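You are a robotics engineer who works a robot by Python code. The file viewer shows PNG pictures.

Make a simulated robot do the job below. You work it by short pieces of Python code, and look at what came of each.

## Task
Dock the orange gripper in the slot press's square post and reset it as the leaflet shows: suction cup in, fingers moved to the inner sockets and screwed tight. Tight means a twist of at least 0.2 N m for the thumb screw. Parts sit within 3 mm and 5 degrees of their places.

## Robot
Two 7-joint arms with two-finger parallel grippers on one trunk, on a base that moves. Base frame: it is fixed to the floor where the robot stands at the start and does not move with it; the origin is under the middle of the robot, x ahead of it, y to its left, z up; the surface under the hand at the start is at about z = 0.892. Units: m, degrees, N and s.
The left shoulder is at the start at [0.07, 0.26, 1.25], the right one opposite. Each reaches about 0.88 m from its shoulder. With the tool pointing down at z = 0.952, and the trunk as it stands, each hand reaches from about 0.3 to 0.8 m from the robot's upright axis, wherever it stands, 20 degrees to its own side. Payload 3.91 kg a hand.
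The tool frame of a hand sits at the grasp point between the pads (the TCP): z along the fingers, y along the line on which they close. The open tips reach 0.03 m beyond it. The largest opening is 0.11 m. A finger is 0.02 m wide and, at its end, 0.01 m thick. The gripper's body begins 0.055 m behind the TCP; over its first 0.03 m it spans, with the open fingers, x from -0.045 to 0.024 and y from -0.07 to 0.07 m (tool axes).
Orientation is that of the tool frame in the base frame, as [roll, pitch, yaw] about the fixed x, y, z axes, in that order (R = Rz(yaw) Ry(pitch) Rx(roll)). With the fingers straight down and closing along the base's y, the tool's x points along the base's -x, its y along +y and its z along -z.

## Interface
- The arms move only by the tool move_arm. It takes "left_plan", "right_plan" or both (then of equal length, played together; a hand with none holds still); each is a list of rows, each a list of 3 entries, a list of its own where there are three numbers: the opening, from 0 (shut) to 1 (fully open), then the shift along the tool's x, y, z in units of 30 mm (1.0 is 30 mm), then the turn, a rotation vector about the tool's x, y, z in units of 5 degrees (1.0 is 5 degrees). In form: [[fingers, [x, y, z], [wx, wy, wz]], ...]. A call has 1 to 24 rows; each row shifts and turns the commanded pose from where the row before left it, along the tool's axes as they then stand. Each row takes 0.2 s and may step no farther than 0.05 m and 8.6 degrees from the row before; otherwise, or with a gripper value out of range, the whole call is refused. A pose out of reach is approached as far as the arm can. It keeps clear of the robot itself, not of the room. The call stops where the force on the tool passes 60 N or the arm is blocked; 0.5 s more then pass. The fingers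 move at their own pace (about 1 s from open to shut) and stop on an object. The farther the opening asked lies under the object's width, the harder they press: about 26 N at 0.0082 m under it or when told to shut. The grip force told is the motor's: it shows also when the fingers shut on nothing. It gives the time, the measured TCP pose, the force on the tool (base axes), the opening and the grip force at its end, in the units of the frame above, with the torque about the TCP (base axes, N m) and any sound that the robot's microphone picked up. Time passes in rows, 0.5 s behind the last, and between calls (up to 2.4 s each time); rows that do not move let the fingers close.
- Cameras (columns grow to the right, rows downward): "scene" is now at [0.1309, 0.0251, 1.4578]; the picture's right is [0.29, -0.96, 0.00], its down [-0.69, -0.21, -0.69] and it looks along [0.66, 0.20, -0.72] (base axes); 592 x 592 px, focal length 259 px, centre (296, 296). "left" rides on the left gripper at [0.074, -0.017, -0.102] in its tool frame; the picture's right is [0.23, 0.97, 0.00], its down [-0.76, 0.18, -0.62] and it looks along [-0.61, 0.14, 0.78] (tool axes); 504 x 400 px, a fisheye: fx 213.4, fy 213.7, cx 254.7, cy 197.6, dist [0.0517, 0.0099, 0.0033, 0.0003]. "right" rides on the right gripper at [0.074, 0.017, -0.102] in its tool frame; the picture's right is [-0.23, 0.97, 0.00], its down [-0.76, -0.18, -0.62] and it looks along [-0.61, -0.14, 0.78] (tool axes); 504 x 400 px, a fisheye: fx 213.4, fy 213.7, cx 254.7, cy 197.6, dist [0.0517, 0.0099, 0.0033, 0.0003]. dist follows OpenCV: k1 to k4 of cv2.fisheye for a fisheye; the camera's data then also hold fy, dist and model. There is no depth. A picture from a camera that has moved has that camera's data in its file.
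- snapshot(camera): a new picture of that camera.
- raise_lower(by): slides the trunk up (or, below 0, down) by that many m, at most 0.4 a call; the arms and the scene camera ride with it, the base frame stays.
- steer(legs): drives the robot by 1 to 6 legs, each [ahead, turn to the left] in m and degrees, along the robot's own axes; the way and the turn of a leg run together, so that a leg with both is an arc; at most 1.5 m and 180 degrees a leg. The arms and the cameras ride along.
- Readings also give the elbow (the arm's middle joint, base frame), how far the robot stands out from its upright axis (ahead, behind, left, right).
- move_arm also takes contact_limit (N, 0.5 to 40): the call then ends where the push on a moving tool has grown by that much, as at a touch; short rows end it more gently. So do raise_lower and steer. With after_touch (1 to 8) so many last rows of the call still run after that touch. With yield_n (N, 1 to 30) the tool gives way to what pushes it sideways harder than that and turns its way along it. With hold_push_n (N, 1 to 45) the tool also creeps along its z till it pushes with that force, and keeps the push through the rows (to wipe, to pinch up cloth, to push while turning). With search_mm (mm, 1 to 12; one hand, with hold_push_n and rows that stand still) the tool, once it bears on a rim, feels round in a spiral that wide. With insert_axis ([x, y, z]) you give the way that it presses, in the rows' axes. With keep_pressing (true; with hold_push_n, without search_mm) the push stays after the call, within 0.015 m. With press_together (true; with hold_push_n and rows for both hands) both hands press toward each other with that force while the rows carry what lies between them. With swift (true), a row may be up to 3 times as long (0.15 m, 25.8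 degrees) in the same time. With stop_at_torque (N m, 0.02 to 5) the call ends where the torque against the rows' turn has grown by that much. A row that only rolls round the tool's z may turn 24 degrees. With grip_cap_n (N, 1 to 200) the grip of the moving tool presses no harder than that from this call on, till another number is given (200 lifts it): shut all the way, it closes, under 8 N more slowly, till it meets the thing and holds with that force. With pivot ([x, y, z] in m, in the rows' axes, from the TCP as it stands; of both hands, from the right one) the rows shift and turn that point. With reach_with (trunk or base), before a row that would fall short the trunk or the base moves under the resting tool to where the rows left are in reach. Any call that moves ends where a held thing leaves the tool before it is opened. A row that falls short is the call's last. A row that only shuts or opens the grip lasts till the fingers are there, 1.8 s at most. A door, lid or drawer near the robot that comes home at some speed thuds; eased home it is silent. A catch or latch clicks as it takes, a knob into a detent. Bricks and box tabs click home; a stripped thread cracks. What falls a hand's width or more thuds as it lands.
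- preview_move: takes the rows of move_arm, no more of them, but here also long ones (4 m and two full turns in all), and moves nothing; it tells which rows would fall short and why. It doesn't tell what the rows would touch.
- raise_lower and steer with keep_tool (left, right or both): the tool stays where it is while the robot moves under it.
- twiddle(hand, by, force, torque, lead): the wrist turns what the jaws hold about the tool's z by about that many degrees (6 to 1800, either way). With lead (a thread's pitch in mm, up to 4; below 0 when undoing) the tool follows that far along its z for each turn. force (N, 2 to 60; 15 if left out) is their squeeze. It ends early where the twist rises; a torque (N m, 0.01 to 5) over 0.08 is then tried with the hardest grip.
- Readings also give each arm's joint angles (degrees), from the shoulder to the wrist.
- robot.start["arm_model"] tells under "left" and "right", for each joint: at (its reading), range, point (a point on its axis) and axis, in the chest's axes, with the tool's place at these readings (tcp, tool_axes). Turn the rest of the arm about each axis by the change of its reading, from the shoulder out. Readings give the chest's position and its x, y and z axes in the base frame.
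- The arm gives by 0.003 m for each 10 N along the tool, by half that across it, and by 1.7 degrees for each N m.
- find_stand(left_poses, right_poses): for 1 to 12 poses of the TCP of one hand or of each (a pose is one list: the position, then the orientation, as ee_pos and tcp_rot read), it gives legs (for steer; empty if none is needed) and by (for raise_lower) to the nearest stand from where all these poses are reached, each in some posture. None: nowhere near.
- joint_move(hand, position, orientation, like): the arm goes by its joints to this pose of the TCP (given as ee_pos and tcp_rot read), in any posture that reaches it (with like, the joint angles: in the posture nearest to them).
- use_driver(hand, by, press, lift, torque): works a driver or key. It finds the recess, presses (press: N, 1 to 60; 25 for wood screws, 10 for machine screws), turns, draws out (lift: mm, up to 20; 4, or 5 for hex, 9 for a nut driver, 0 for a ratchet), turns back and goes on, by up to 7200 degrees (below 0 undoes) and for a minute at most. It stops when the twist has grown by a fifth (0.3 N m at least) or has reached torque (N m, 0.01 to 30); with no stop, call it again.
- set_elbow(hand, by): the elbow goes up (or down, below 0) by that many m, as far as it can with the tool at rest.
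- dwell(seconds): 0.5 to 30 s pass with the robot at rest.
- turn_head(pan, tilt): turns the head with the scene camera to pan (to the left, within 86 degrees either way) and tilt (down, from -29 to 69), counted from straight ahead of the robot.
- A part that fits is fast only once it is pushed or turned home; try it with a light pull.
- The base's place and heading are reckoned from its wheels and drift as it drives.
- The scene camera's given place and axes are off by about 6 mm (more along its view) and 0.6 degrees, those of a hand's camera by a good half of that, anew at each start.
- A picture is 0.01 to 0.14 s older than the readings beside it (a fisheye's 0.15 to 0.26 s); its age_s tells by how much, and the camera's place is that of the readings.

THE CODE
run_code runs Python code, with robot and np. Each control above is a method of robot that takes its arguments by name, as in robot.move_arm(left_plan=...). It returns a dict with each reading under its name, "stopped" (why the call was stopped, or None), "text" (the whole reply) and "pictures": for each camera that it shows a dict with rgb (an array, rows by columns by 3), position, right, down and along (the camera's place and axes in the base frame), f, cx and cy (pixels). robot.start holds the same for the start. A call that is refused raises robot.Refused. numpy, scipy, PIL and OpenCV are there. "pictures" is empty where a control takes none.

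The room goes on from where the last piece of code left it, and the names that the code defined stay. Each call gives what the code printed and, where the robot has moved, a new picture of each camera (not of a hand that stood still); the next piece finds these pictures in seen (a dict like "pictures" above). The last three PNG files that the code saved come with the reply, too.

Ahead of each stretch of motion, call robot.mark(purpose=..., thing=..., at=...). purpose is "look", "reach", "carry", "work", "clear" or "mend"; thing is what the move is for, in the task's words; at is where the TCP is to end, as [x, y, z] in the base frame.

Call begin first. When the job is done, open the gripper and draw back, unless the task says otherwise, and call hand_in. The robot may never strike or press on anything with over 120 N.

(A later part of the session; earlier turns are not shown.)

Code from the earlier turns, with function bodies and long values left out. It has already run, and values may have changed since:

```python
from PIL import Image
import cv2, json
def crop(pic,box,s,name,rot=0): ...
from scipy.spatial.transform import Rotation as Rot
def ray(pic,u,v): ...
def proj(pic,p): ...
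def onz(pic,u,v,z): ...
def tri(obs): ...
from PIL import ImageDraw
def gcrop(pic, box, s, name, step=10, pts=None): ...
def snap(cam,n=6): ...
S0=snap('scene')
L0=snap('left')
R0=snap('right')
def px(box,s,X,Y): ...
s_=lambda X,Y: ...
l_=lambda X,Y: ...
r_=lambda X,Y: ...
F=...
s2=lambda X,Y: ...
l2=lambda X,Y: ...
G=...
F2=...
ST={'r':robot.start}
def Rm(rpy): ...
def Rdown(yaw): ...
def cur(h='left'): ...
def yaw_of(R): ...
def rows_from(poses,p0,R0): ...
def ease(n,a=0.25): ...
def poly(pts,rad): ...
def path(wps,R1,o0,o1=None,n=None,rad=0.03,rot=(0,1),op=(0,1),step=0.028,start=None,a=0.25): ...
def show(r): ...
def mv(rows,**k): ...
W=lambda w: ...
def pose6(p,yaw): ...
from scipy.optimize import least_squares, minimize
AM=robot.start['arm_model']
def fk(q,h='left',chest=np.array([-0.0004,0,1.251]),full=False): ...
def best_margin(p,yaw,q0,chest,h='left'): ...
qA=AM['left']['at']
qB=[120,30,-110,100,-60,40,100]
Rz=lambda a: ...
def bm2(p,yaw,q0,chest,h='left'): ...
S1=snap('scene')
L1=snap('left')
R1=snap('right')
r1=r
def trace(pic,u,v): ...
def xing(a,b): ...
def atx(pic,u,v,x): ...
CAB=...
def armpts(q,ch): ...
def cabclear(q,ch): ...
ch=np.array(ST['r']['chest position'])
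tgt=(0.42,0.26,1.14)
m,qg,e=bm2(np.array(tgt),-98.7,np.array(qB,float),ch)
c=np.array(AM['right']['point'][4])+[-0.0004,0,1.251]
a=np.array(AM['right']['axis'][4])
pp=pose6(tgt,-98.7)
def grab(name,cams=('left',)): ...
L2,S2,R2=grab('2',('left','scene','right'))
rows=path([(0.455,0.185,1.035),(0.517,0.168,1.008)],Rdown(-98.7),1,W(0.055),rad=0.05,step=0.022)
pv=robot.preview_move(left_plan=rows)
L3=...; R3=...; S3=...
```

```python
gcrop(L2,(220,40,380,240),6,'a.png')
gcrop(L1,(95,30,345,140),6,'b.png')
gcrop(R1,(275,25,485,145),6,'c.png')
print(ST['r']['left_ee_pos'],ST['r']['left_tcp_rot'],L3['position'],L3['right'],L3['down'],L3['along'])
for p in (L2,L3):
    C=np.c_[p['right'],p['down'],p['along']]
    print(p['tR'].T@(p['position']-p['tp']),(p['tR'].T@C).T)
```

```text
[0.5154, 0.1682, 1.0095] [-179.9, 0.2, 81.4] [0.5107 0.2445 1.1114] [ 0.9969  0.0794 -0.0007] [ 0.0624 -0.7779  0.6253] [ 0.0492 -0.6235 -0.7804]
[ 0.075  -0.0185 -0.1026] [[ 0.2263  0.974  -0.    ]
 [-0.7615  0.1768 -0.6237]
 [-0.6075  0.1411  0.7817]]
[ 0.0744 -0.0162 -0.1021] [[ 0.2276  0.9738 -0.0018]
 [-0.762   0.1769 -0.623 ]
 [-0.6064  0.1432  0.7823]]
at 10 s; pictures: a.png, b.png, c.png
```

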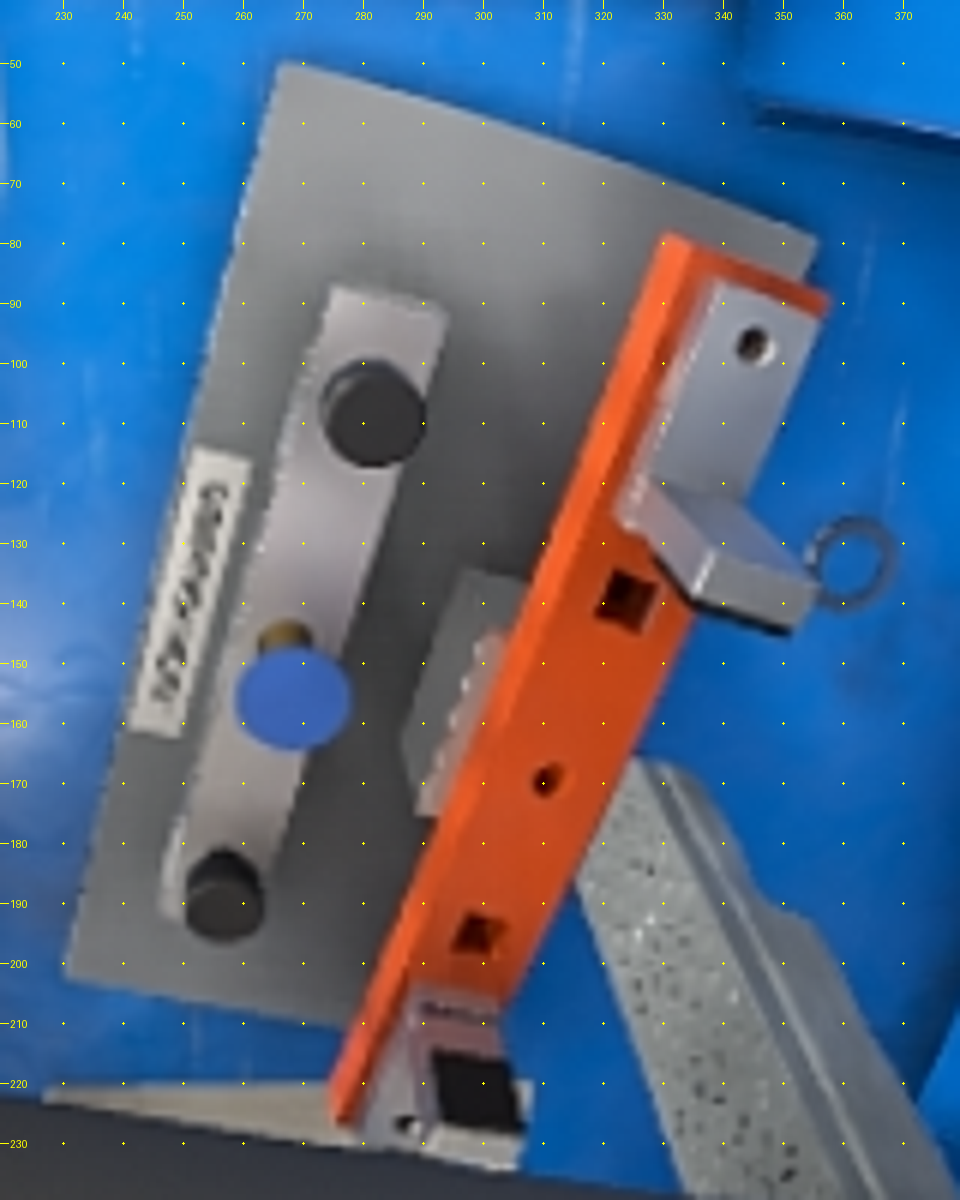

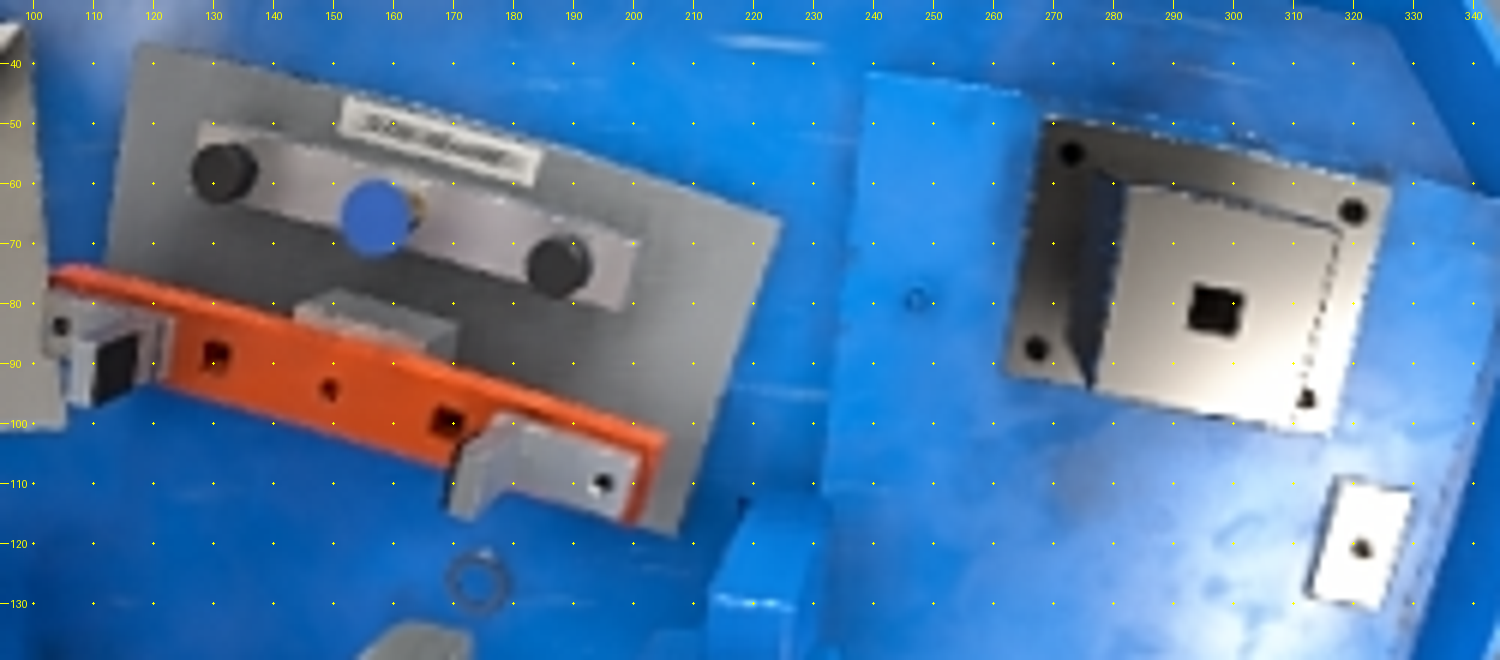

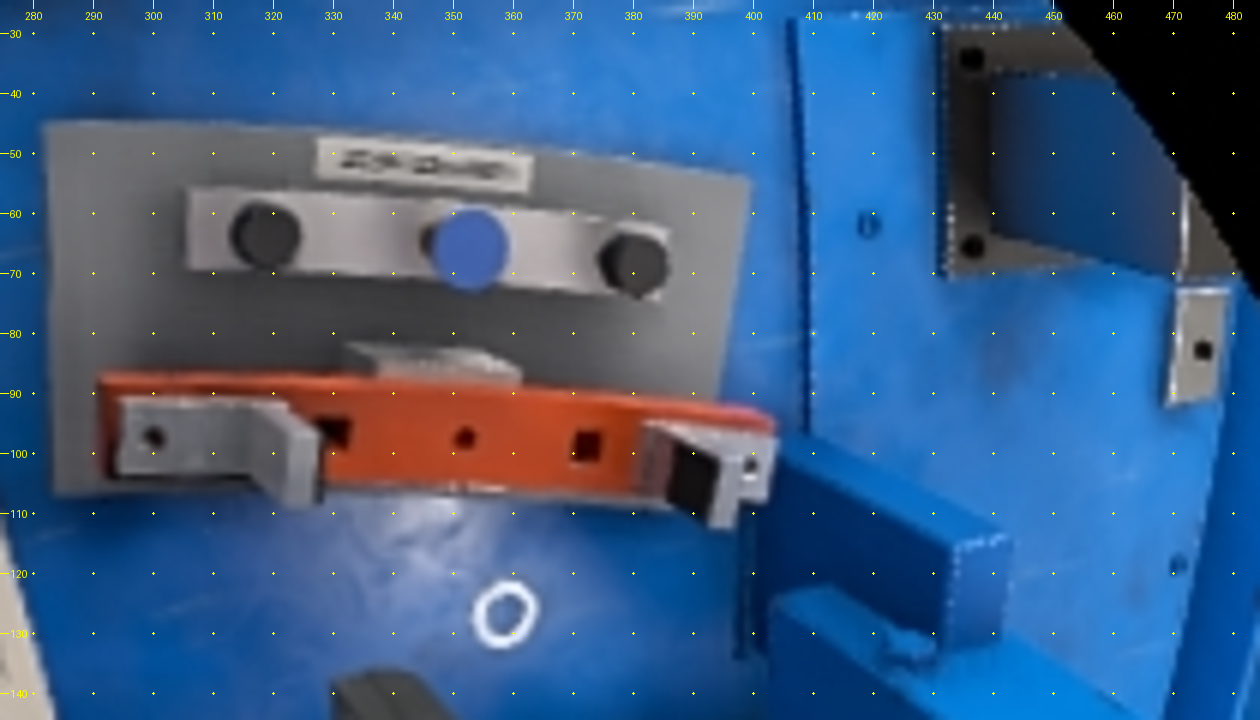

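```python
for nm,ps in (('L',(L0,L1)),('R',(R0,R1,R2,R3)),('S',(S0,S1,S2,S3))):
    for p in ps: print(nm,p['position'],p['along'],p.get('tp'))
print(repr(L3['position'][0]), robot.snapshot(camera='left')['pictures']['left']['position'])
OBS={}  # name -> list of (pic,u,v,sigma)
def add(name,pic,box,s,X,Y,sig=0.4): OBS.setdefault(name,[]).append((pic,)+px(box,s,X,Y)+(sig,))
for p,c in ((L0,'L'),(L1,'L'),(L2,'L'),(L3,'L'),(R0,'R'),(R1,'R'),(R2,'R'),(R3,'R'),(S0,'S'),(S1,'S'),(S2,'S'),(S3,'S')): p['cam']=c
for k in ('chole','sockL','sockR','fholeL','fholeR','cup','scrL','scrR','plateNL','plateNR'):
    OBS[k]=[o+(0.4,) for o in F[k]]
for k in G: OBS['post'+k]=[o+(0.4,) for o in G[k]]
OBS['washer']=[o+(0.3,) for o in F2['washer']]
for k,(X,Y) in dict(chole=(546,780),sockL=(627,600),sockR=(478,934),fholeL=(755,346),fholeR=(408,1126),cup=(293,697),scrL=(377,418),scrR=(224,906),plateNL=(279,60),plateNR=(63,977),plateFL=(820,240),washer=(850,563),railNL=(331,284),railFL=(449,309),labNL=(196,446),labFL=(253,459),labNR=(126,730),labFR=(179,740)).items(): add(k,L2,(220,40),6,X,Y)
for k,(X,Y) in dict(chole=(526,740),sockL=(624,408),sockR=(459,991),cup=(122,625),scrL=(181,157),washer=(1040,452),railNL=(159,7),railFL=(341,31),labNL=(45,305),labNR=(28,709)).items(): add(k,L3,(150,0),5,X,Y)
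for k,(X,Y) in dict(chole=(330,389),sockL=(448,422),sockR=(216,357),fholeL=(602,484),fholeR=(61,326),cup=(377,218),scrL=(557,268),scrR=(219,174),plateNL=(783,220),plateNR=(136,42),plateFL=(677,537),washer=(478,581),posthole=(1215,310),postNL=(1342,232),postNR=(1129,183),postFR=(1094,389),postboltNL=(1353,211),postboltNR=(1071,153),postboltFR=(1036,349),clamp=(1361,549),railNL=(640,240),railFL=(621,311),labNL=(544,149),labFL=(534,187),labNR=(344,95),labFR=(338,133)).items(): add(k,L1,(95,30),6,X,Y)
for k,(X,Y) in dict(chole=(465,438),sockL=(587,446),fholeL=(751,465),fholeR=(154,437),cup=(471,250),scrL=(638,265),scrR=(268,235),plateNL=(752,178),plateNR=(45,122),washer=(505,614),postboltNR=(972,59),postboltFR=(972,246),clamp=(1203,350),labNL=(533,155),labFL=(531,193),labNR=(318,138),labFR=(317,177)).items(): add(k,R1,(275,25),6,X,Y)
for k,(X,Y) in dict(labNL=(786,197),labFL=(776,258),labNR=(496,125),labFR=(488,185)).items(): add(k,L0,(50,30),7,X,Y)
for k,(X,Y) in dict(labNL=(799,139),labFL=(791,203),labNR=(483,95),labFR=(480,161)).items(): add(k,R0,(285,35),7,X,Y)
CAL={c:np.zeros(6) for c in 'LRS'}
def corr(pic,cal=None):
    e=(cal or CAL)[pic['cam']]; C=np.c_[pic['right'],pic['down'],pic['along']]
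    U,_,Vt=np.linalg.svd(C); C=U@Vt
    q=dict(pic); q['position']=pic['position']+C@e[:3]; C2=C@Rot.from_rotvec(e[3:]).as_matrix()
    q['right'],q['down'],q['along']=C2.T; return q
PTS={}
def BA(verbose=True):
    names=[k for k in OBS if len(OBS[k])>1]
    x0=np.r_[np.concatenate([CAL[c] for c in 'LRS']),np.concatenate([tri([(corr(o[0]),)+o[1:3] for o in OBS[k]])[0] for k in names])]
    by={}
    for i,k in enumerate(names):
        for o in OBS[k]: by.setdefault(id(o[0]),[o[0],[]])[1].append((i,)+o[1:])
    by=[(p,np.array(l)) for p,l in by.values()]
    sg=np.r_[[0.002]*3,[0.004]*3,[0.002]*3,[0.004]*3,0.004,0.004,0.006,[0.007]*3]
    def res(x):
        cal={c:x[6*i:6*i+6] for i,c in enumerate('LRS')}; X=x[18:].reshape(-1,3); out=[x[:18]/sg]
        for p,l in by: out.append(((proj(corr(p,cal),X[l[:,0].astype(int)])-l[:,1:3])/l[:,3:4]).ravel())
        return np.concatenate(out)
    s=least_squares(res,x0,loss='soft_l1',x_scale=0.001)
    sd=np.sqrt(np.diag(np.linalg.inv(s.jac.T@s.jac)))
    for i,c in enumerate('LRS'):
        CAL[c]=s.x[6*i:6*i+6]; print(c,CAL[c][:3]*1000,np.degrees(CAL[c][3:]),'sd',(sd[6*i:6*i+3]*1000).round(2),np.degrees(sd[6*i+3:6*i+6]).round(2))
    print('rms',np.sqrt(np.mean(s.fun[18:]**2)))
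    for i,k in enumerate(names):
        PTS[k]=s.x[18+3*i:21+3*i]
        if verbose: print('%-11s'%k,PTS[k],(sd[18+3*i:21+3*i]*1000).round(1),np.array([np.linalg.norm(proj(corr(o[0]),PTS[k])-o[1:3]) for o in OBS[k]]).round(1))
BA()
```

```text
L [0.3804 0.3931 1.3104] [ 0.6081  0.1415 -0.7811] None
L [0.3818 0.3943 1.4589] [ 0.6061  0.1413 -0.7827] None
R [ 0.3815 -0.0237  1.2823] [ 0.6057 -0.1418 -0.783 ] None
R [ 0.3837 -0.0248  1.4325] [ 0.6069 -0.1408 -0.7822] None
R [ 0.3835 -0.0251  1.433 ] [ 0.6075 -0.1407 -0.7817] [ 0.4559 -0.0425  1.3319]
R [ 0.3808 -0.0245  1.4322] [ 0.6066 -0.1426 -0.7821] [ 0.4556 -0.0421  1.332 ]
S [0.1309 0.0251 1.4578] [ 0.6628  0.2043 -0.7204] None
S [0.1316 0.0253 1.6072] [ 0.6625  0.2043 -0.7207] None
S [0.1311 0.0248 1.6087] [ 0.6627  0.2045 -0.7204] None
S [0.1309 0.0252 1.6063] [ 0.6628  0.2043 -0.7203] None
np.float64(0.5107) [0.5107 0.2445 1.1114]
L [ 5.9898  0.7888 -0.2272] [-0.2472  0.0227 -0.0816] sd [0.8  1.33 1.57] [0.08 0.09 0.13]
R [-0.32    4.766   8.3135] [ 0.4799  0.2863 -0.2057] sd [1.38 1.7  2.05] [0.13 0.15 0.13]
S [-1.5131  1.0441 -0.1819] [-0.4253 -0.1738  0.2009] sd [2.62 3.22 2.33] [0.29 0.22 0.18]
rms 0.7648111000847024
chole       [0.5223 0.1698 0.955 ] [0.7 0.6 2.2] [0.3 0.5 0.1 0.8 0.4 0.7 0.2]
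sockL       [0.5313 0.2231 0.9542] [0.8 0.6 2.4] [0.3 0.8 0.5 0.4 1.1 0.7 0.2]
sockR       [0.5138 0.1173 0.9553] [0.8 1.1 2.3] [0.3 0.2 0.7 0.4 0.7]
fholeL      [0.5414 0.2924 0.9661] [0.8 0.6 2.3] [0.  0.4 1.  0.3 0.3 0.3]
fholeR      [0.5031 0.048  0.9653] [0.9 0.9 2.2] [0.4 0.1 0.3 0.2 0.7 0.1]
cup         [0.4528 0.1819 0.9428] [0.6 0.5 2.1] [0.2 0.5 0.3 0.5 0.  0.6 0.5]
scrL        [0.4648 0.2565 0.9369] [0.5 0.4 2.2] [0.4 0.3 0.5 0.2 0.5 0.5 0.5]
scrR        [0.4409 0.1071 0.9365] [0.8 0.8 2.4] [0.3 0.7 0.2 0.6 0.8 0.6]
plateNL     [0.4358 0.3375 0.8935] [0.5 0.5 2.5] [0.6 0.2 0.4 0.1 0.3 0.2]
plateNR     [0.3881 0.0384 0.8914] [0.9 0.8 2.4] [0.4 0.6 0.3 0.2 0.8 0.2]
posthole    [0.42   0.4956 1.0153] [0.7 1.  3. ] [0.  0.1 0.1]
postNL      [0.3818 0.5282 1.0144] [0.7 1.2 3.1] [0.4 0.4 0.4]
postNR      [0.3884 0.4571 1.0135] [0.6 0.7 2.9] [0.4 0.2 0.4]
postFR      [0.4583 0.4636 1.0139] [1.  0.9 3.3] [0.5 0.  0.5]
postFL      [0.4528 0.5353 1.0141] [1.1 1.7 3.6] [0. 0.]
postboltNL  [0.3728 0.5614 0.906 ] [0.8 1.4 3.6] [0.1 0.1 0.1]
postboltNR  [0.3831 0.4449 0.9062] [0.6 0.8 3.2] [0.7 0.2 0.2 0.3]
postboltFR  [0.4651 0.4514 0.9062] [0.8 0.8 2.9] [0.1 0.1 0.2 0. ]
washer      [0.6292 0.2185 0.8835] [1.1 0.7 2.4] [0.6 0.4 0.2 0.9 0.7 0.2]
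plateFL     [0.5851 0.3139 0.894 ] [ 4.9  1.2 11.1] [0.2 0.4]
railNL      [0.4529 0.2842 0.9118] [0.5 0.4 2.3] [0.2 0.2 0.2]
railFL      [0.4833 0.2799 0.9092] [0.5 0.5 2.5] [0.4 0.2 0.2]
labNL       [0.4227 0.2327 0.8936] [0.5 0.5 2.3] [0.3 0.4 0.5 0.2 0.6 0.5]
labFL       [0.4388 0.2308 0.894 ] [0.6 0.6 2.3] [0.2 0.4 0.1 0.3 0.1]
labNR       [0.408  0.1425 0.8935] [0.7 0.6 2.2] [0.7 0.3 0.3 0.5 0.2 0.6]
labFR       [0.4241 0.1402 0.8941] [0.8 0.7 2.3] [0.4 0.7 0.2 0.4 0.5]
clamp       [0.5121 0.6154 0.9098] [1.4 2.2 3.9] [0.2 0.2]
at 10 s; pictures: none, as the robot has not moved
```

```python
gcrop(L3,(180,125,320,215),9,'a.png')
gcrop(L2,(130,115,200,195),12,'b.png')
gcrop(L0,(300,155,370,215),12,'c.png')
```

```text
at 10 s; pictures: a.png, b.png, c.png
```

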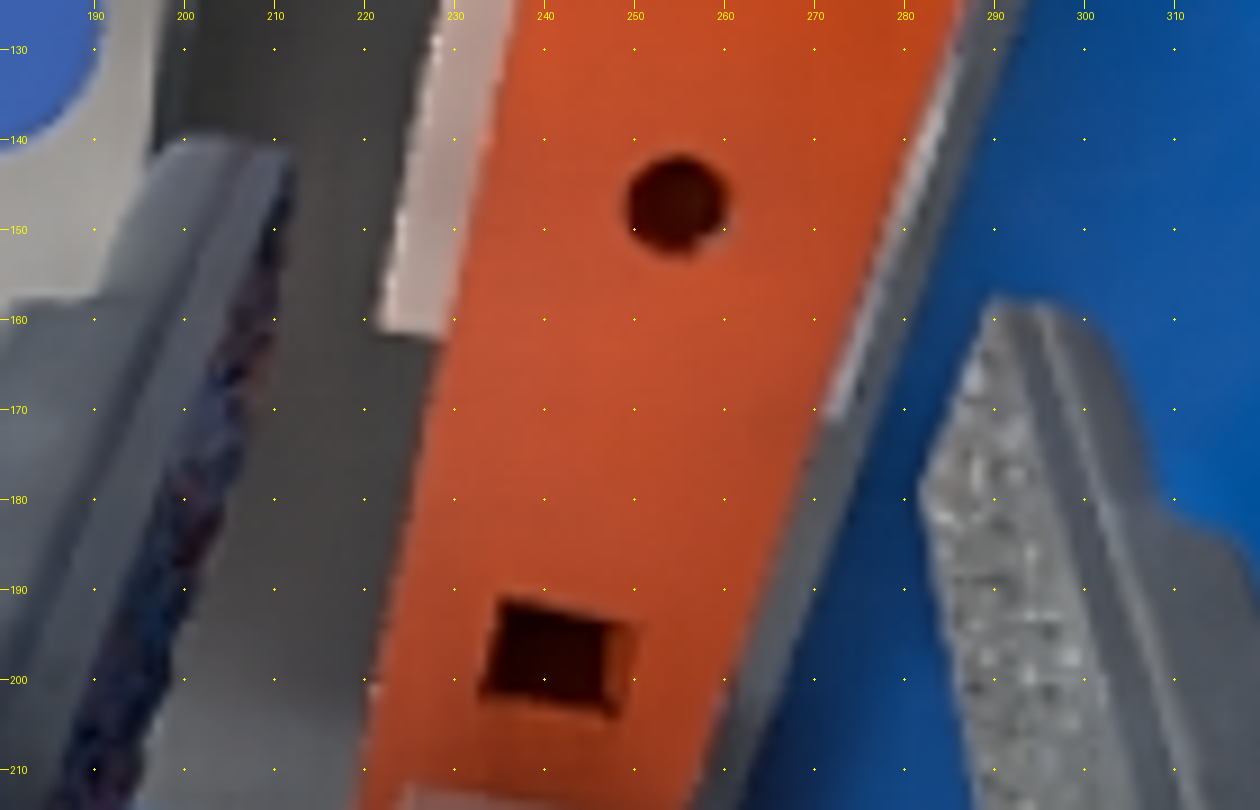

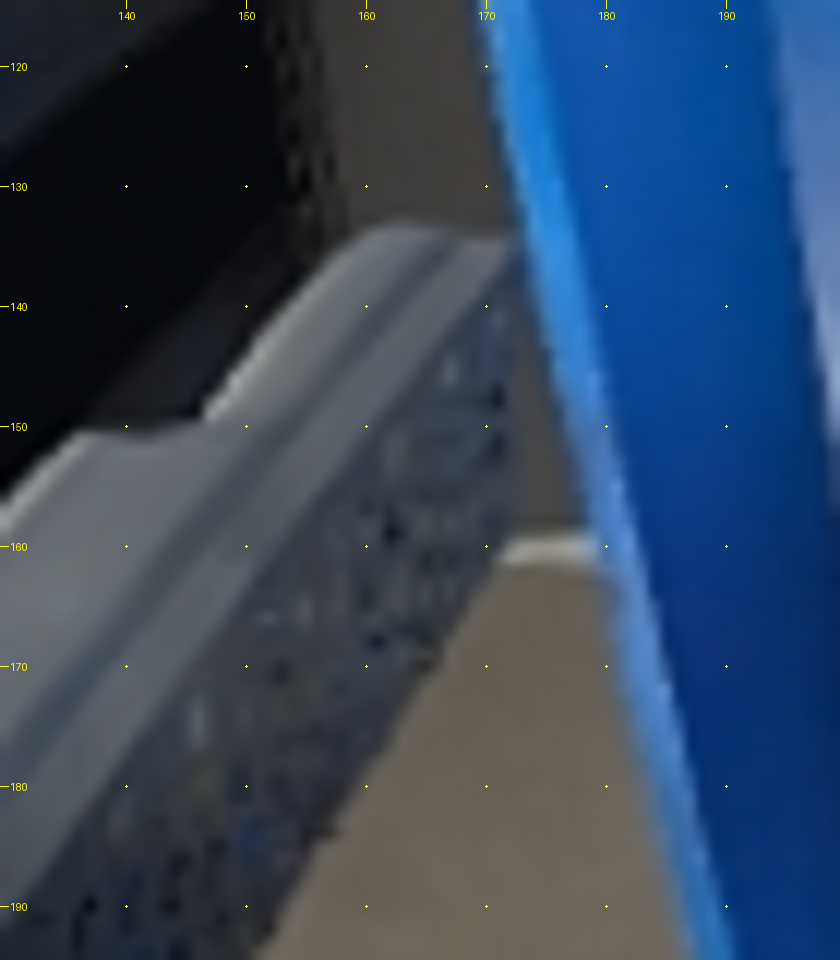

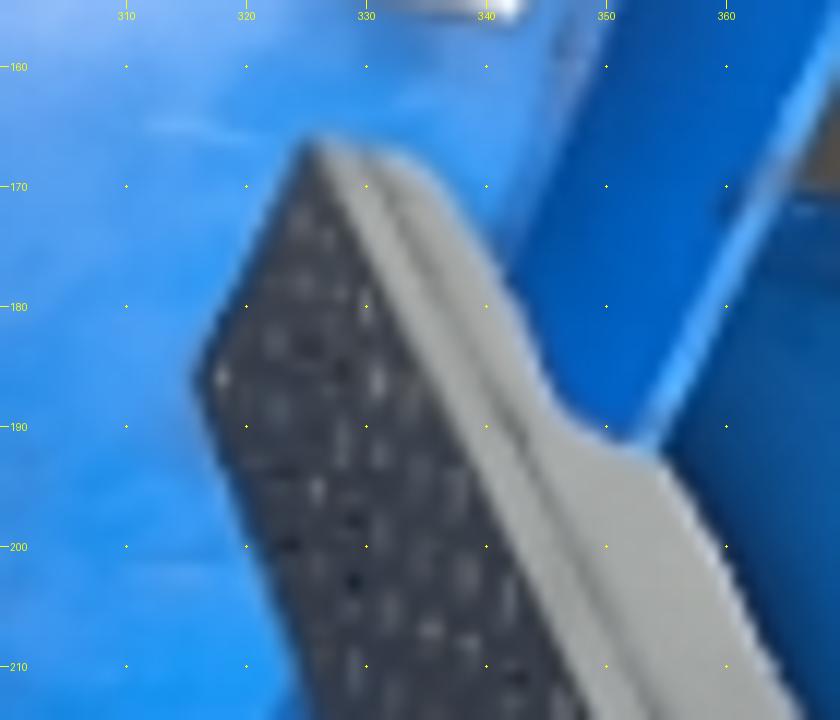

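```python
def orth(C):
    U,_,Vt=np.linalg.svd(C); return U@Vt
def Cof(p): return orth(np.c_[p['right'],p['down'],p['along']])
for p,r,h in ((L0,robot.start,'left'),(L1,r1,'left'),(R0,robot.start,'right'),(R1,r1,'right')):
    p['tp']=np.array(r[h+'_ee_pos']); p['tR']=Rm(r[h+'_tcp_rot'])
NOM={}
def nominal(ps): return np.mean([p['tR'].T@(p['position']-p['tp']) for p in ps],0),orth(np.mean([p['tR'].T@Cof(p) for p in ps],0))
Mi=np.diag([1.,-1,1]); tl,Cl=nominal([L0,L1,L2,L3]); tr,Cr=nominal([R0,R1,R2,R3])
print(tl,tr); Cn=orth(Cl+Mi@Cr@np.diag([-1.,1,1])); print(Cn.T)
NOM['L']=(np.array([0.074,-0.0172,-0.102]),Cn); NOM['R']=(Mi@NOM['L'][0],Mi@Cn@np.diag([-1.,1,1]))
def mk(pic,pos,C):
    q=dict(pic); q['position']=pos; q['right'],q['down'],q['along']=C.T; return q
def toolpose(p):
    # mean of the two independent readings of the tool pose
    t,C=NOM[p['cam']]; R=orth(Cof(p)@C.T+p['tR']); return (p['position']-R@t+p['tp'])/2,R
def base(p):
    if 'b' not in p:
        if p['cam']=='S': p['b']=(p['position'],Cof(p))
        else: p['b']=toolpose(p)
    return p['b']
NOM['S']=(np.zeros(3),np.eye(3))
def tcam(p,cal=None):
    e=(cal or CAL)[p['cam']]; t,C=NOM[p['cam']]; return mk(p,t+C@e[:3],C@Rot.from_rotvec(e[3:]).as_matrix())
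def tpose(p,d=None):
    if d is None: d=p.get('d',np.zeros(6))
    o,R=base(p); return o+d[:3],Rot.from_rotvec(d[3:]).as_matrix()@R
def corr(p,cal=None,d=None):
    o,R=tpose(p,d); q=tcam(p,cal); return mk(p,o+R@q['position'],R@np.c_[q['right'],q['down'],q['along']])
# pad corners: (sx, y, u, v)
PAD=np.array([(1,0.0549)+px((300,155),12,308,130),(-1,0.0549)+px((300,155),12,190,372),(1,-0.0549)+px((130,115),12,522,240),(-1,-0.0549)+px((130,115),12,518,525),
(1,0.027)+px((180,125),9,992,294),(-1,0.027)+px((180,125),9,917,488),(1,-0.027)+px((180,125),9,297,148),(-1,-0.027)+px((180,125),9,274,362)])
print('nominal pad residuals',(proj(tcam(L3,{'L':np.zeros(6)}),np.c_[PAD[:,0]*0.01,PAD[:,1],np.full(8,0.03)])-PAD[:,2:]).round(1))
PRI={'washer':(2,0.893,0.002)}
from scipy.sparse import lil_matrix
def BA(verbose=True,only=None):
    names=[k for k in OBS if len(OBS[k])>1 or k in PRI]
    by={}
    for i,k in enumerate(names):
        for o in OBS[k]: by.setdefault(id(o[0]),[o[0],[]])[1].append((i,)+o[1:])
    by=[(p,np.array(l)) for p,l in by.values()]; nv=len(by); k0=21+6*nv
    init=lambda k: tri([(corr(o[0]),)+o[1:3] for o in OBS[k]])[0] if len(OBS[k])>1 else onz(corr(OBS[k][0][0]),*OBS[k][0][1:3],PRI[k][1])
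    x0=np.r_[np.concatenate([CAL[c] for c in 'LRS']),np.zeros(3+6*nv),np.concatenate([init(k) for k in names])]
    sg=np.r_[[0.002]*3,[0.004]*3,[0.002]*3,[0.004]*3,0.004,0.004,0.006,[0.007]*3,0.0005,0.0007,0.0003,([0.0006]*3+[0.001]*3)*nv]
    def res(x):
        cal={c:x[6*i:6*i+6] for i,c in enumerate('LRS')}; X=x[k0:].reshape(-1,3); out=[x[:k0]/sg]
        out.append([(X[names.index(k)][a]-v)/s for k,(a,v,s) in PRI.items()])
        out.append(((proj(tcam(L3,cal),np.c_[PAD[:,0]*(0.01+x[18])+x[20],PAD[:,1],np.full(len(PAD),0.03+x[19])])-PAD[:,2:])/0.35).ravel())
        for j,(p,l) in enumerate(by):
            e=((proj(corr(p,cal,x[21+6*j:27+6*j]),X[l[:,0].astype(int)])-l[:,1:3])/l[:,3:4]).ravel()
            out.append(e/(1+(e/2.5)**2)**0.25)
        return np.concatenate(out)
    s=least_squares(res,x0,x_scale=0.001,max_nfev=12)
    sd=np.sqrt(np.diag(np.linalg.inv(s.jac.T@s.jac)))
    for i,c in enumerate('LRS'):
        CAL[c]=s.x[6*i:6*i+6]
        if verbose or c=='L': print(c,(CAL[c][:3]*1000).round(2),np.degrees(CAL[c][3:]).round(2),'sd',(sd[6*i:6*i+3]*1000).round(2),np.degrees(sd[6*i+3:6*i+6]).round(2))
    print('pad',s.x[18:21]*1000,'rms',np.sqrt(np.mean(s.fun[k0:]**2)))
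    for j,(p,l) in enumerate(by):
        p['d']=s.x[21+6*j:27+6*j]
        if verbose: print('  view',p['cam'],p.get('name'),(p['d'][:3]*1000).round(1),np.degrees(p['d'][3:]).round(2))
    for i,k in enumerate(names):
        PTS[k]=s.x[k0+3*i:k0+3+3*i]
        if (verbose and only is None) or (only and k.startswith(tuple(only))): print('%-11s'%k,PTS[k],(sd[k0+3*i:k0+3+3*i]*1000).round(1),np.array([np.linalg.norm(proj(corr(o[0]),PTS[k])-o[1:3]) for o in OBS[k]]).round(1))
CAL={c:np.zeros(6) for c in 'LRS'}
BA()
```

```text
[ 0.0739 -0.0167 -0.1021] [ 0.0731  0.0175 -0.1011]
[[ 0.2259  0.9742 -0.0003]
 [-0.7617  0.1764 -0.6235]
 [-0.6073  0.1411  0.7818]]
nominal pad residuals [[4.6 4.2]
 [4.1 5. ]
 [6.3 3.8]
 [5.6 5.1]
 [5.3 4. ]
 [5.  5. ]
 [6.6 4.4]
 [5.4 5.2]]
L [4.23 3.21 0.67] [-0.06 -0.07  0.14] sd [0.29 0.53 0.57] [0.09 0.1  0.08]
R [1.67 0.1  3.93] [-0.14  0.1  -0.1 ] sd [1.35 1.21 1.24] [0.14 0.14 0.12]
S [-2.05  1.08  2.25] [-0.38 -0.13  0.39] sd [2.36 2.54 1.9 ] [0.22 0.21 0.15]
pad [-0.5339 -0.623   0.3094] rms 0.5500385245679398
  view S None [-0.  0. -0.] [ 0.    0.01 -0.  ]
  view L None [-0.3 -0.1 -0. ] [ 0.01  0.   -0.02]
  view R None [ 0.4 -0.2 -0.3] [-0.02 -0.02 -0.01]
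  view L 2 [ 0.5 -0.2  0.2] [-0.01 -0.02  0.04]
  view L 3 [-0.2  0.6  0.1] [-0.   -0.   -0.02]
  view L None [-0.3 -0.4  0.3] [-0.03  0.02 -0.03]
  view R None [-0.1  0.3  0. ] [0.01 0.01 0.02]
chole       [0.5197 0.1696 0.9591] [0.5 0.7 1.1] [0.2 0.1 0.2 0.6 0.1 0.3 0.2]
sockL       [0.5289 0.222  0.9586] [0.5 0.6 1.2] [0.3 0.4 0.5 0.3 0.6 0.4 0.1]
sockR       [0.5112 0.1178 0.9588] [0.6 1.  1.3] [0.1 0.3 0.4 0.1 0.1]
fholeL      [0.5393 0.2905 0.9703] [0.7 0.6 1.2] [0.1 0.3 1.  0.5 0.5 0.1]
fholeR      [0.5007 0.0488 0.9685] [0.7 0.9 1.2] [0.4 0.2 0.3 0.1 0.  0.2]
cup         [0.4514 0.1816 0.9465] [0.5 0.6 1.1] [0.2 0.2 0.2 0.2 0.1 0.1 0.2]
scrL        [0.4635 0.2551 0.9406] [0.5 0.5 1.2] [0.4 0.4 0.4 0.3 0.6 0.4 0.3]
scrR        [0.4392 0.1073 0.9401] [0.6 0.8 1.3] [0.3 0.4 0.2 0.5 0.2 0.5]
plateNL     [0.4354 0.3356 0.897 ] [0.6 0.6 1.5] [0.4 0.4 0.3 0.2 0.2 0.1]
plateNR     [0.387  0.0393 0.8952] [0.7 0.9 1.5] [0.3 0.3 0.1 0.2 0.4 0.2]
posthole    [0.4207 0.4931 1.0177] [0.7 1.  2.3] [0.1 0.  0.1]
postNL      [0.383  0.5259 1.0168] [0.7 1.2 2.3] [0.4 0.4 0.3]
postNR      [0.3892 0.455  1.0159] [0.6 0.8 2.1] [0.3 0.4 0.5]
postFR      [0.4587 0.4612 1.0162] [0.8 0.8 2.2] [0.4 0.1 0.4]
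postFL      [0.4536 0.5326 1.0164] [1.1 1.7 2.8] [0.1 0.1]
postboltNL  [0.3737 0.5587 0.9096] [0.8 1.4 2.9] [0.1 0.1 0.1]
postboltNR  [0.3834 0.4429 0.909 ] [0.7 0.8 2. ] [0.4 0.1 0.2 0.2]
postboltFR  [0.4648 0.4489 0.9099] [0.8 0.8 2.1] [0.1 0.  0.2 0.2]
washer      [0.6253 0.217  0.8898] [0.8 0.7 1.3] [0.4 0.4 0.4 0.3 0.6 0.1]
plateFL     [0.5829 0.3115 0.8991] [4.2 1.2 9.3] [0.2 0.3]
railNL      [0.452  0.2823 0.9163] [0.5 0.5 1.5] [0.  0.1 0.2]
railFL      [0.4819 0.278  0.914 ] [0.5 0.6 1.7] [0.7 0.3 0.2]
labNL       [0.4218 0.2318 0.8975] [0.5 0.5 1.3] [0.2 0.3 0.2 0.2 0.3 0.3]
labFL       [0.4379 0.2298 0.8977] [0.6 0.6 1.4] [0.1 0.1 0.3 0.1 0.2]
labNR       [0.4068 0.1426 0.8971] [0.6 0.7 1.3] [0.6 0.5 0.3 0.5 0.1 0.3]
labFR       [0.4229 0.1401 0.8977] [0.6 0.7 1.4] [0.3 0.2 0.  0.3 0.3]
clamp       [0.5122 0.6115 0.913 ] [1.3 2.2 3.4] [0. 0.]
at 10 s; pictures: none, as the robot has not moved
```

```python
def rect(pic,O,eu,ev,ur,vr,s=8,name=None,step=10,gain=1.0,gamma=1.0):
    # plane O+u*eu+v*ev (mm); u to the right, v upward
    us=np.arange(ur[0],ur[1],1/s)+0.5/s; vs=np.arange(vr[1],vr[0],-1/s)-0.5/s
    U,V=np.meshgrid(us,vs); Pw=np.array(O)+(U[...,None]*np.array(eu)+V[...,None]*np.array(ev))/1000
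    uv=proj(pic,Pw).astype(np.float32)
    a=cv2.remap(pic['rgb'],uv[...,0],uv[...,1],cv2.INTER_CUBIC)
    a=np.clip(255*gain*(a/255.)**gamma,0,255).astype(np.uint8)
    im=Image.fromarray(a); d=ImageDraw.Draw(im)
    for u in range(int(np.ceil(ur[0]/step))*step,ur[1],step):
        X=(u-ur[0])*s; d.text((X-6,2),str(u),fill=(0,255,0))
        for v in range(int(np.ceil(vr[0]/step))*step,vr[1],step):
            Y=(vr[1]-v)*s; d.line([X-2,Y,X+2,Y],fill=(0,255,0)); d.line([X,Y-2,X,Y+2],fill=(0,255,0))
    for v in range(int(np.ceil(vr[0]/step))*step,vr[1],step): d.text((2,(vr[1]-v)*s-5),str(v),fill=(0,255,0))
    if name: im.save(name)
    return im
def stack(ims,name,h=False):
    if h:
        o=Image.new('RGB',(sum(i.width for i in ims),max(i.height for i in ims))); x=0
        for i in ims: o.paste(i,(x,0)); x+=i.width
    else:
        o=Image.new('RGB',(max(i.width for i in ims),sum(i.height for i in ims))); y=0
        for i in ims: o.paste(i,(0,y)); y+=i.height
    o.save(name)
Rb=Rz(-9.3); Ob=np.array([0.5198,0.1697,0.959]); Z=np.array([0,0,1.])
stack([rect(corr(p),Ob,-Rb[:,1],Rb[:,0],(-150,150),(-30,30),5) for p in (L3,L2,L0,R0)],'a.png')
stack([rect(corr(p),Ob-0.017*Rb[:,0],-Rb[:,1],Z,(-150,150),(-60,70),4) for p in (L2,S0)],'b.png')
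Oc=PTS['cup']
stack([rect(corr(S0),Oc,-Rb[:,1],Z,(-110,110),(-55,20),6),rect(corr(R0),Oc,Rb[:,0],Z,(-50,50),(-55,20),6),rect(corr(L3),Oc,-Rb[:,1],Rb[:,0],(-110,110),(-25,25),6)],'c.png')
```

```text
at 10 s; pictures: a.png, b.png, c.png
```

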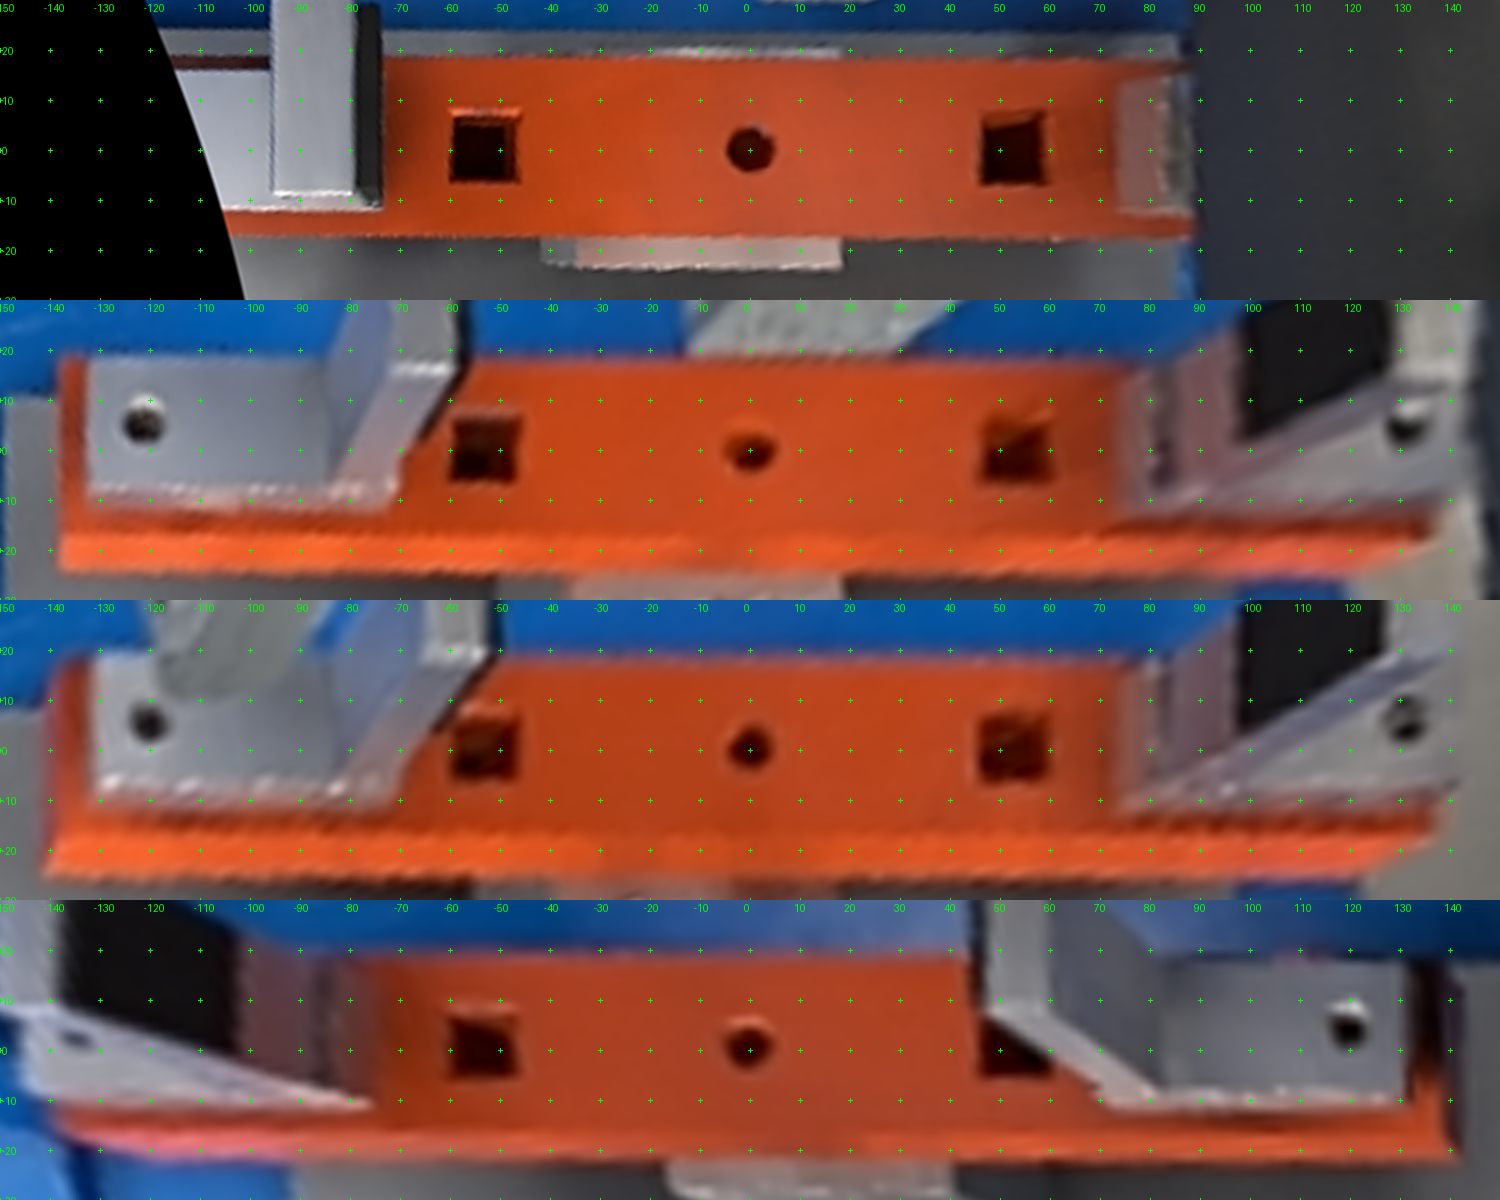

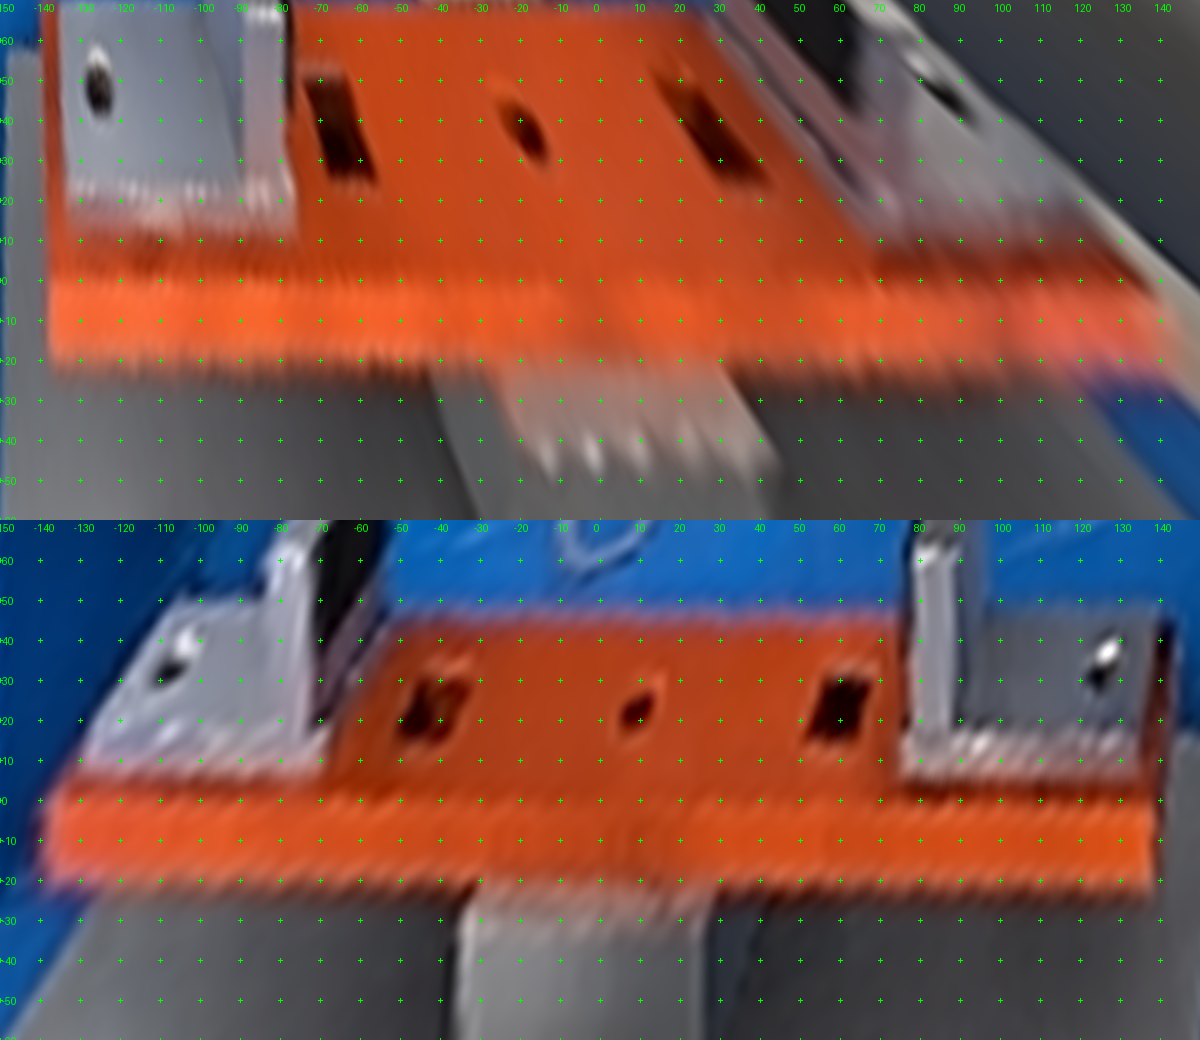

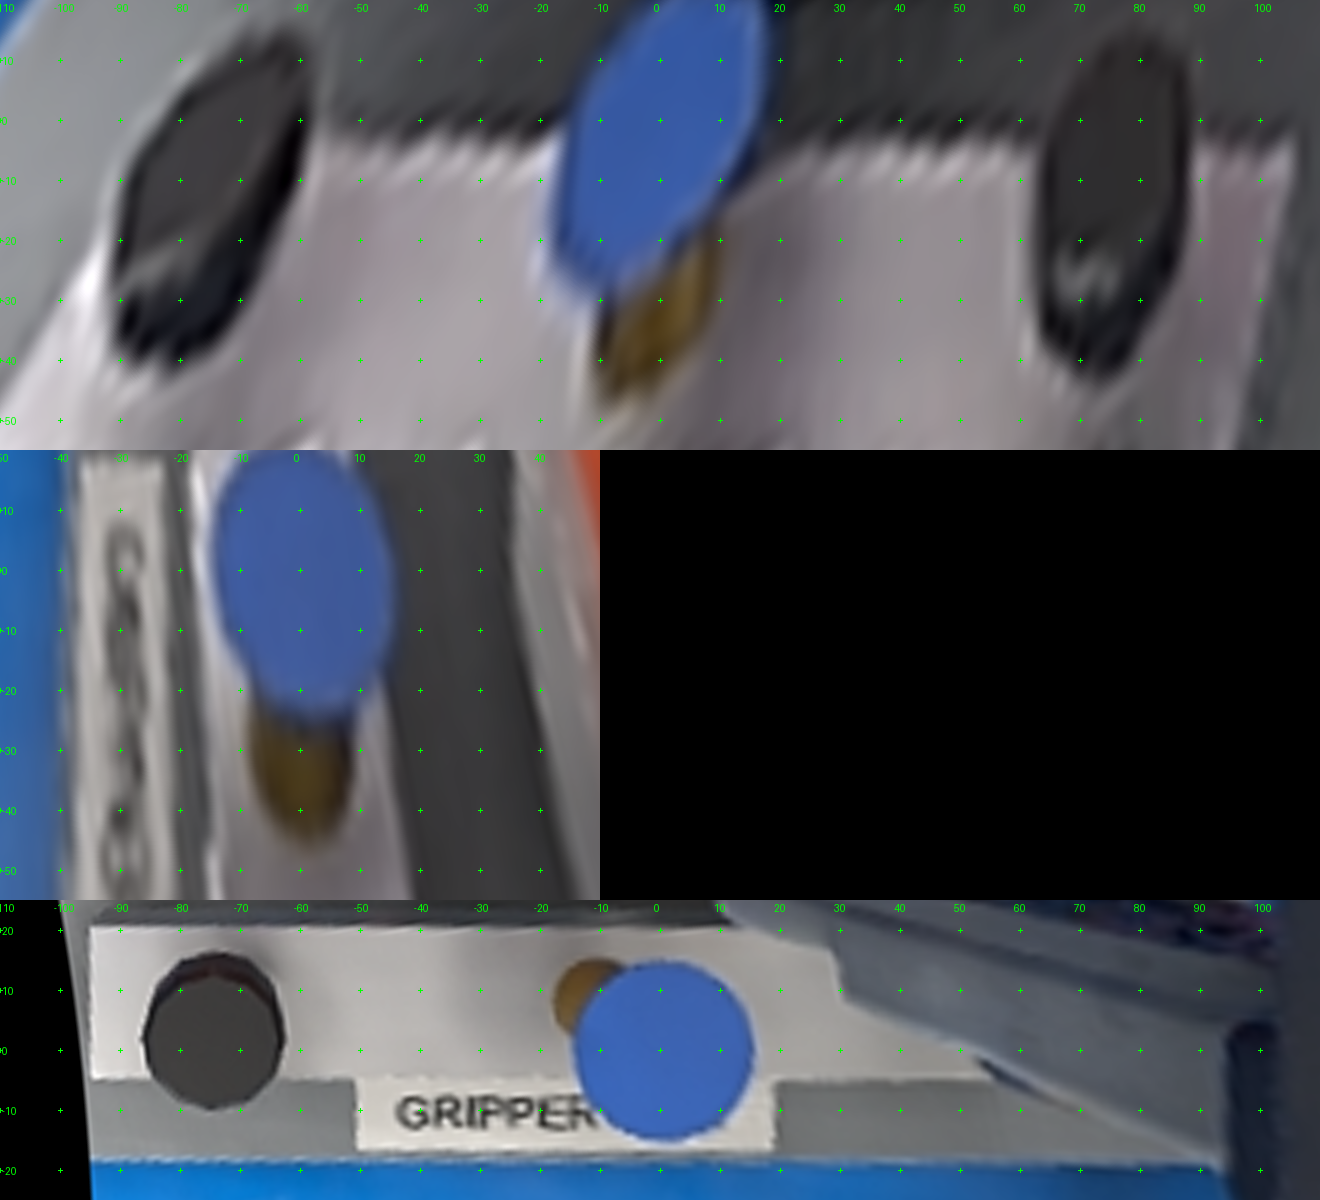

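```python
st=tpose(L3); print(st[0],Rot.from_matrix(st[1]).as_euler('xyz',degrees=True))
Z3=[0,0,0]
rows=path([(0.5203,0.1696,0.995),(0.5203,0.1696,0.974)],Rdown(-99.5),W(0.055),n=5,rad=0.01,rot=(0,0.6),start=st)+[[0,Z3,Z3]]
robot.mark(purpose='reach',thing='orange gripper',at=[0.5203,0.1696,0.974])
mv(rows)
L4=grab('4'); L4['cam']='L'
ex,ey,ez=np.eye(3)
rect(tcam(L4),[0,0,0.015],-ex,ey,(-90,90),(-40,40),7,'a.png')
```

```text
[0.5158 0.1689 1.0096] [-179.938     0.1776   81.4327]
t: 12.9
left_ee_pos: [0.5222, 0.1708, 0.9729]
left_tcp_rot: [179.9, -0.1, 80.5]
left_wrist_force: [-1.0, -0.1, 1.4]
left_ft_torque: [0.12, 0.02, -0.02]
left_width: 0.0359
left_gripper_force: 25.7
left_joint angles: [89.5, 16.6, -125.2, 90.1, -54.6, -0.7, 64.1]
left joints allow a turn about the tool's z of: [240.0, -120.0]
stopped: None
at 13 s; pictures: scene, left, a.png
```

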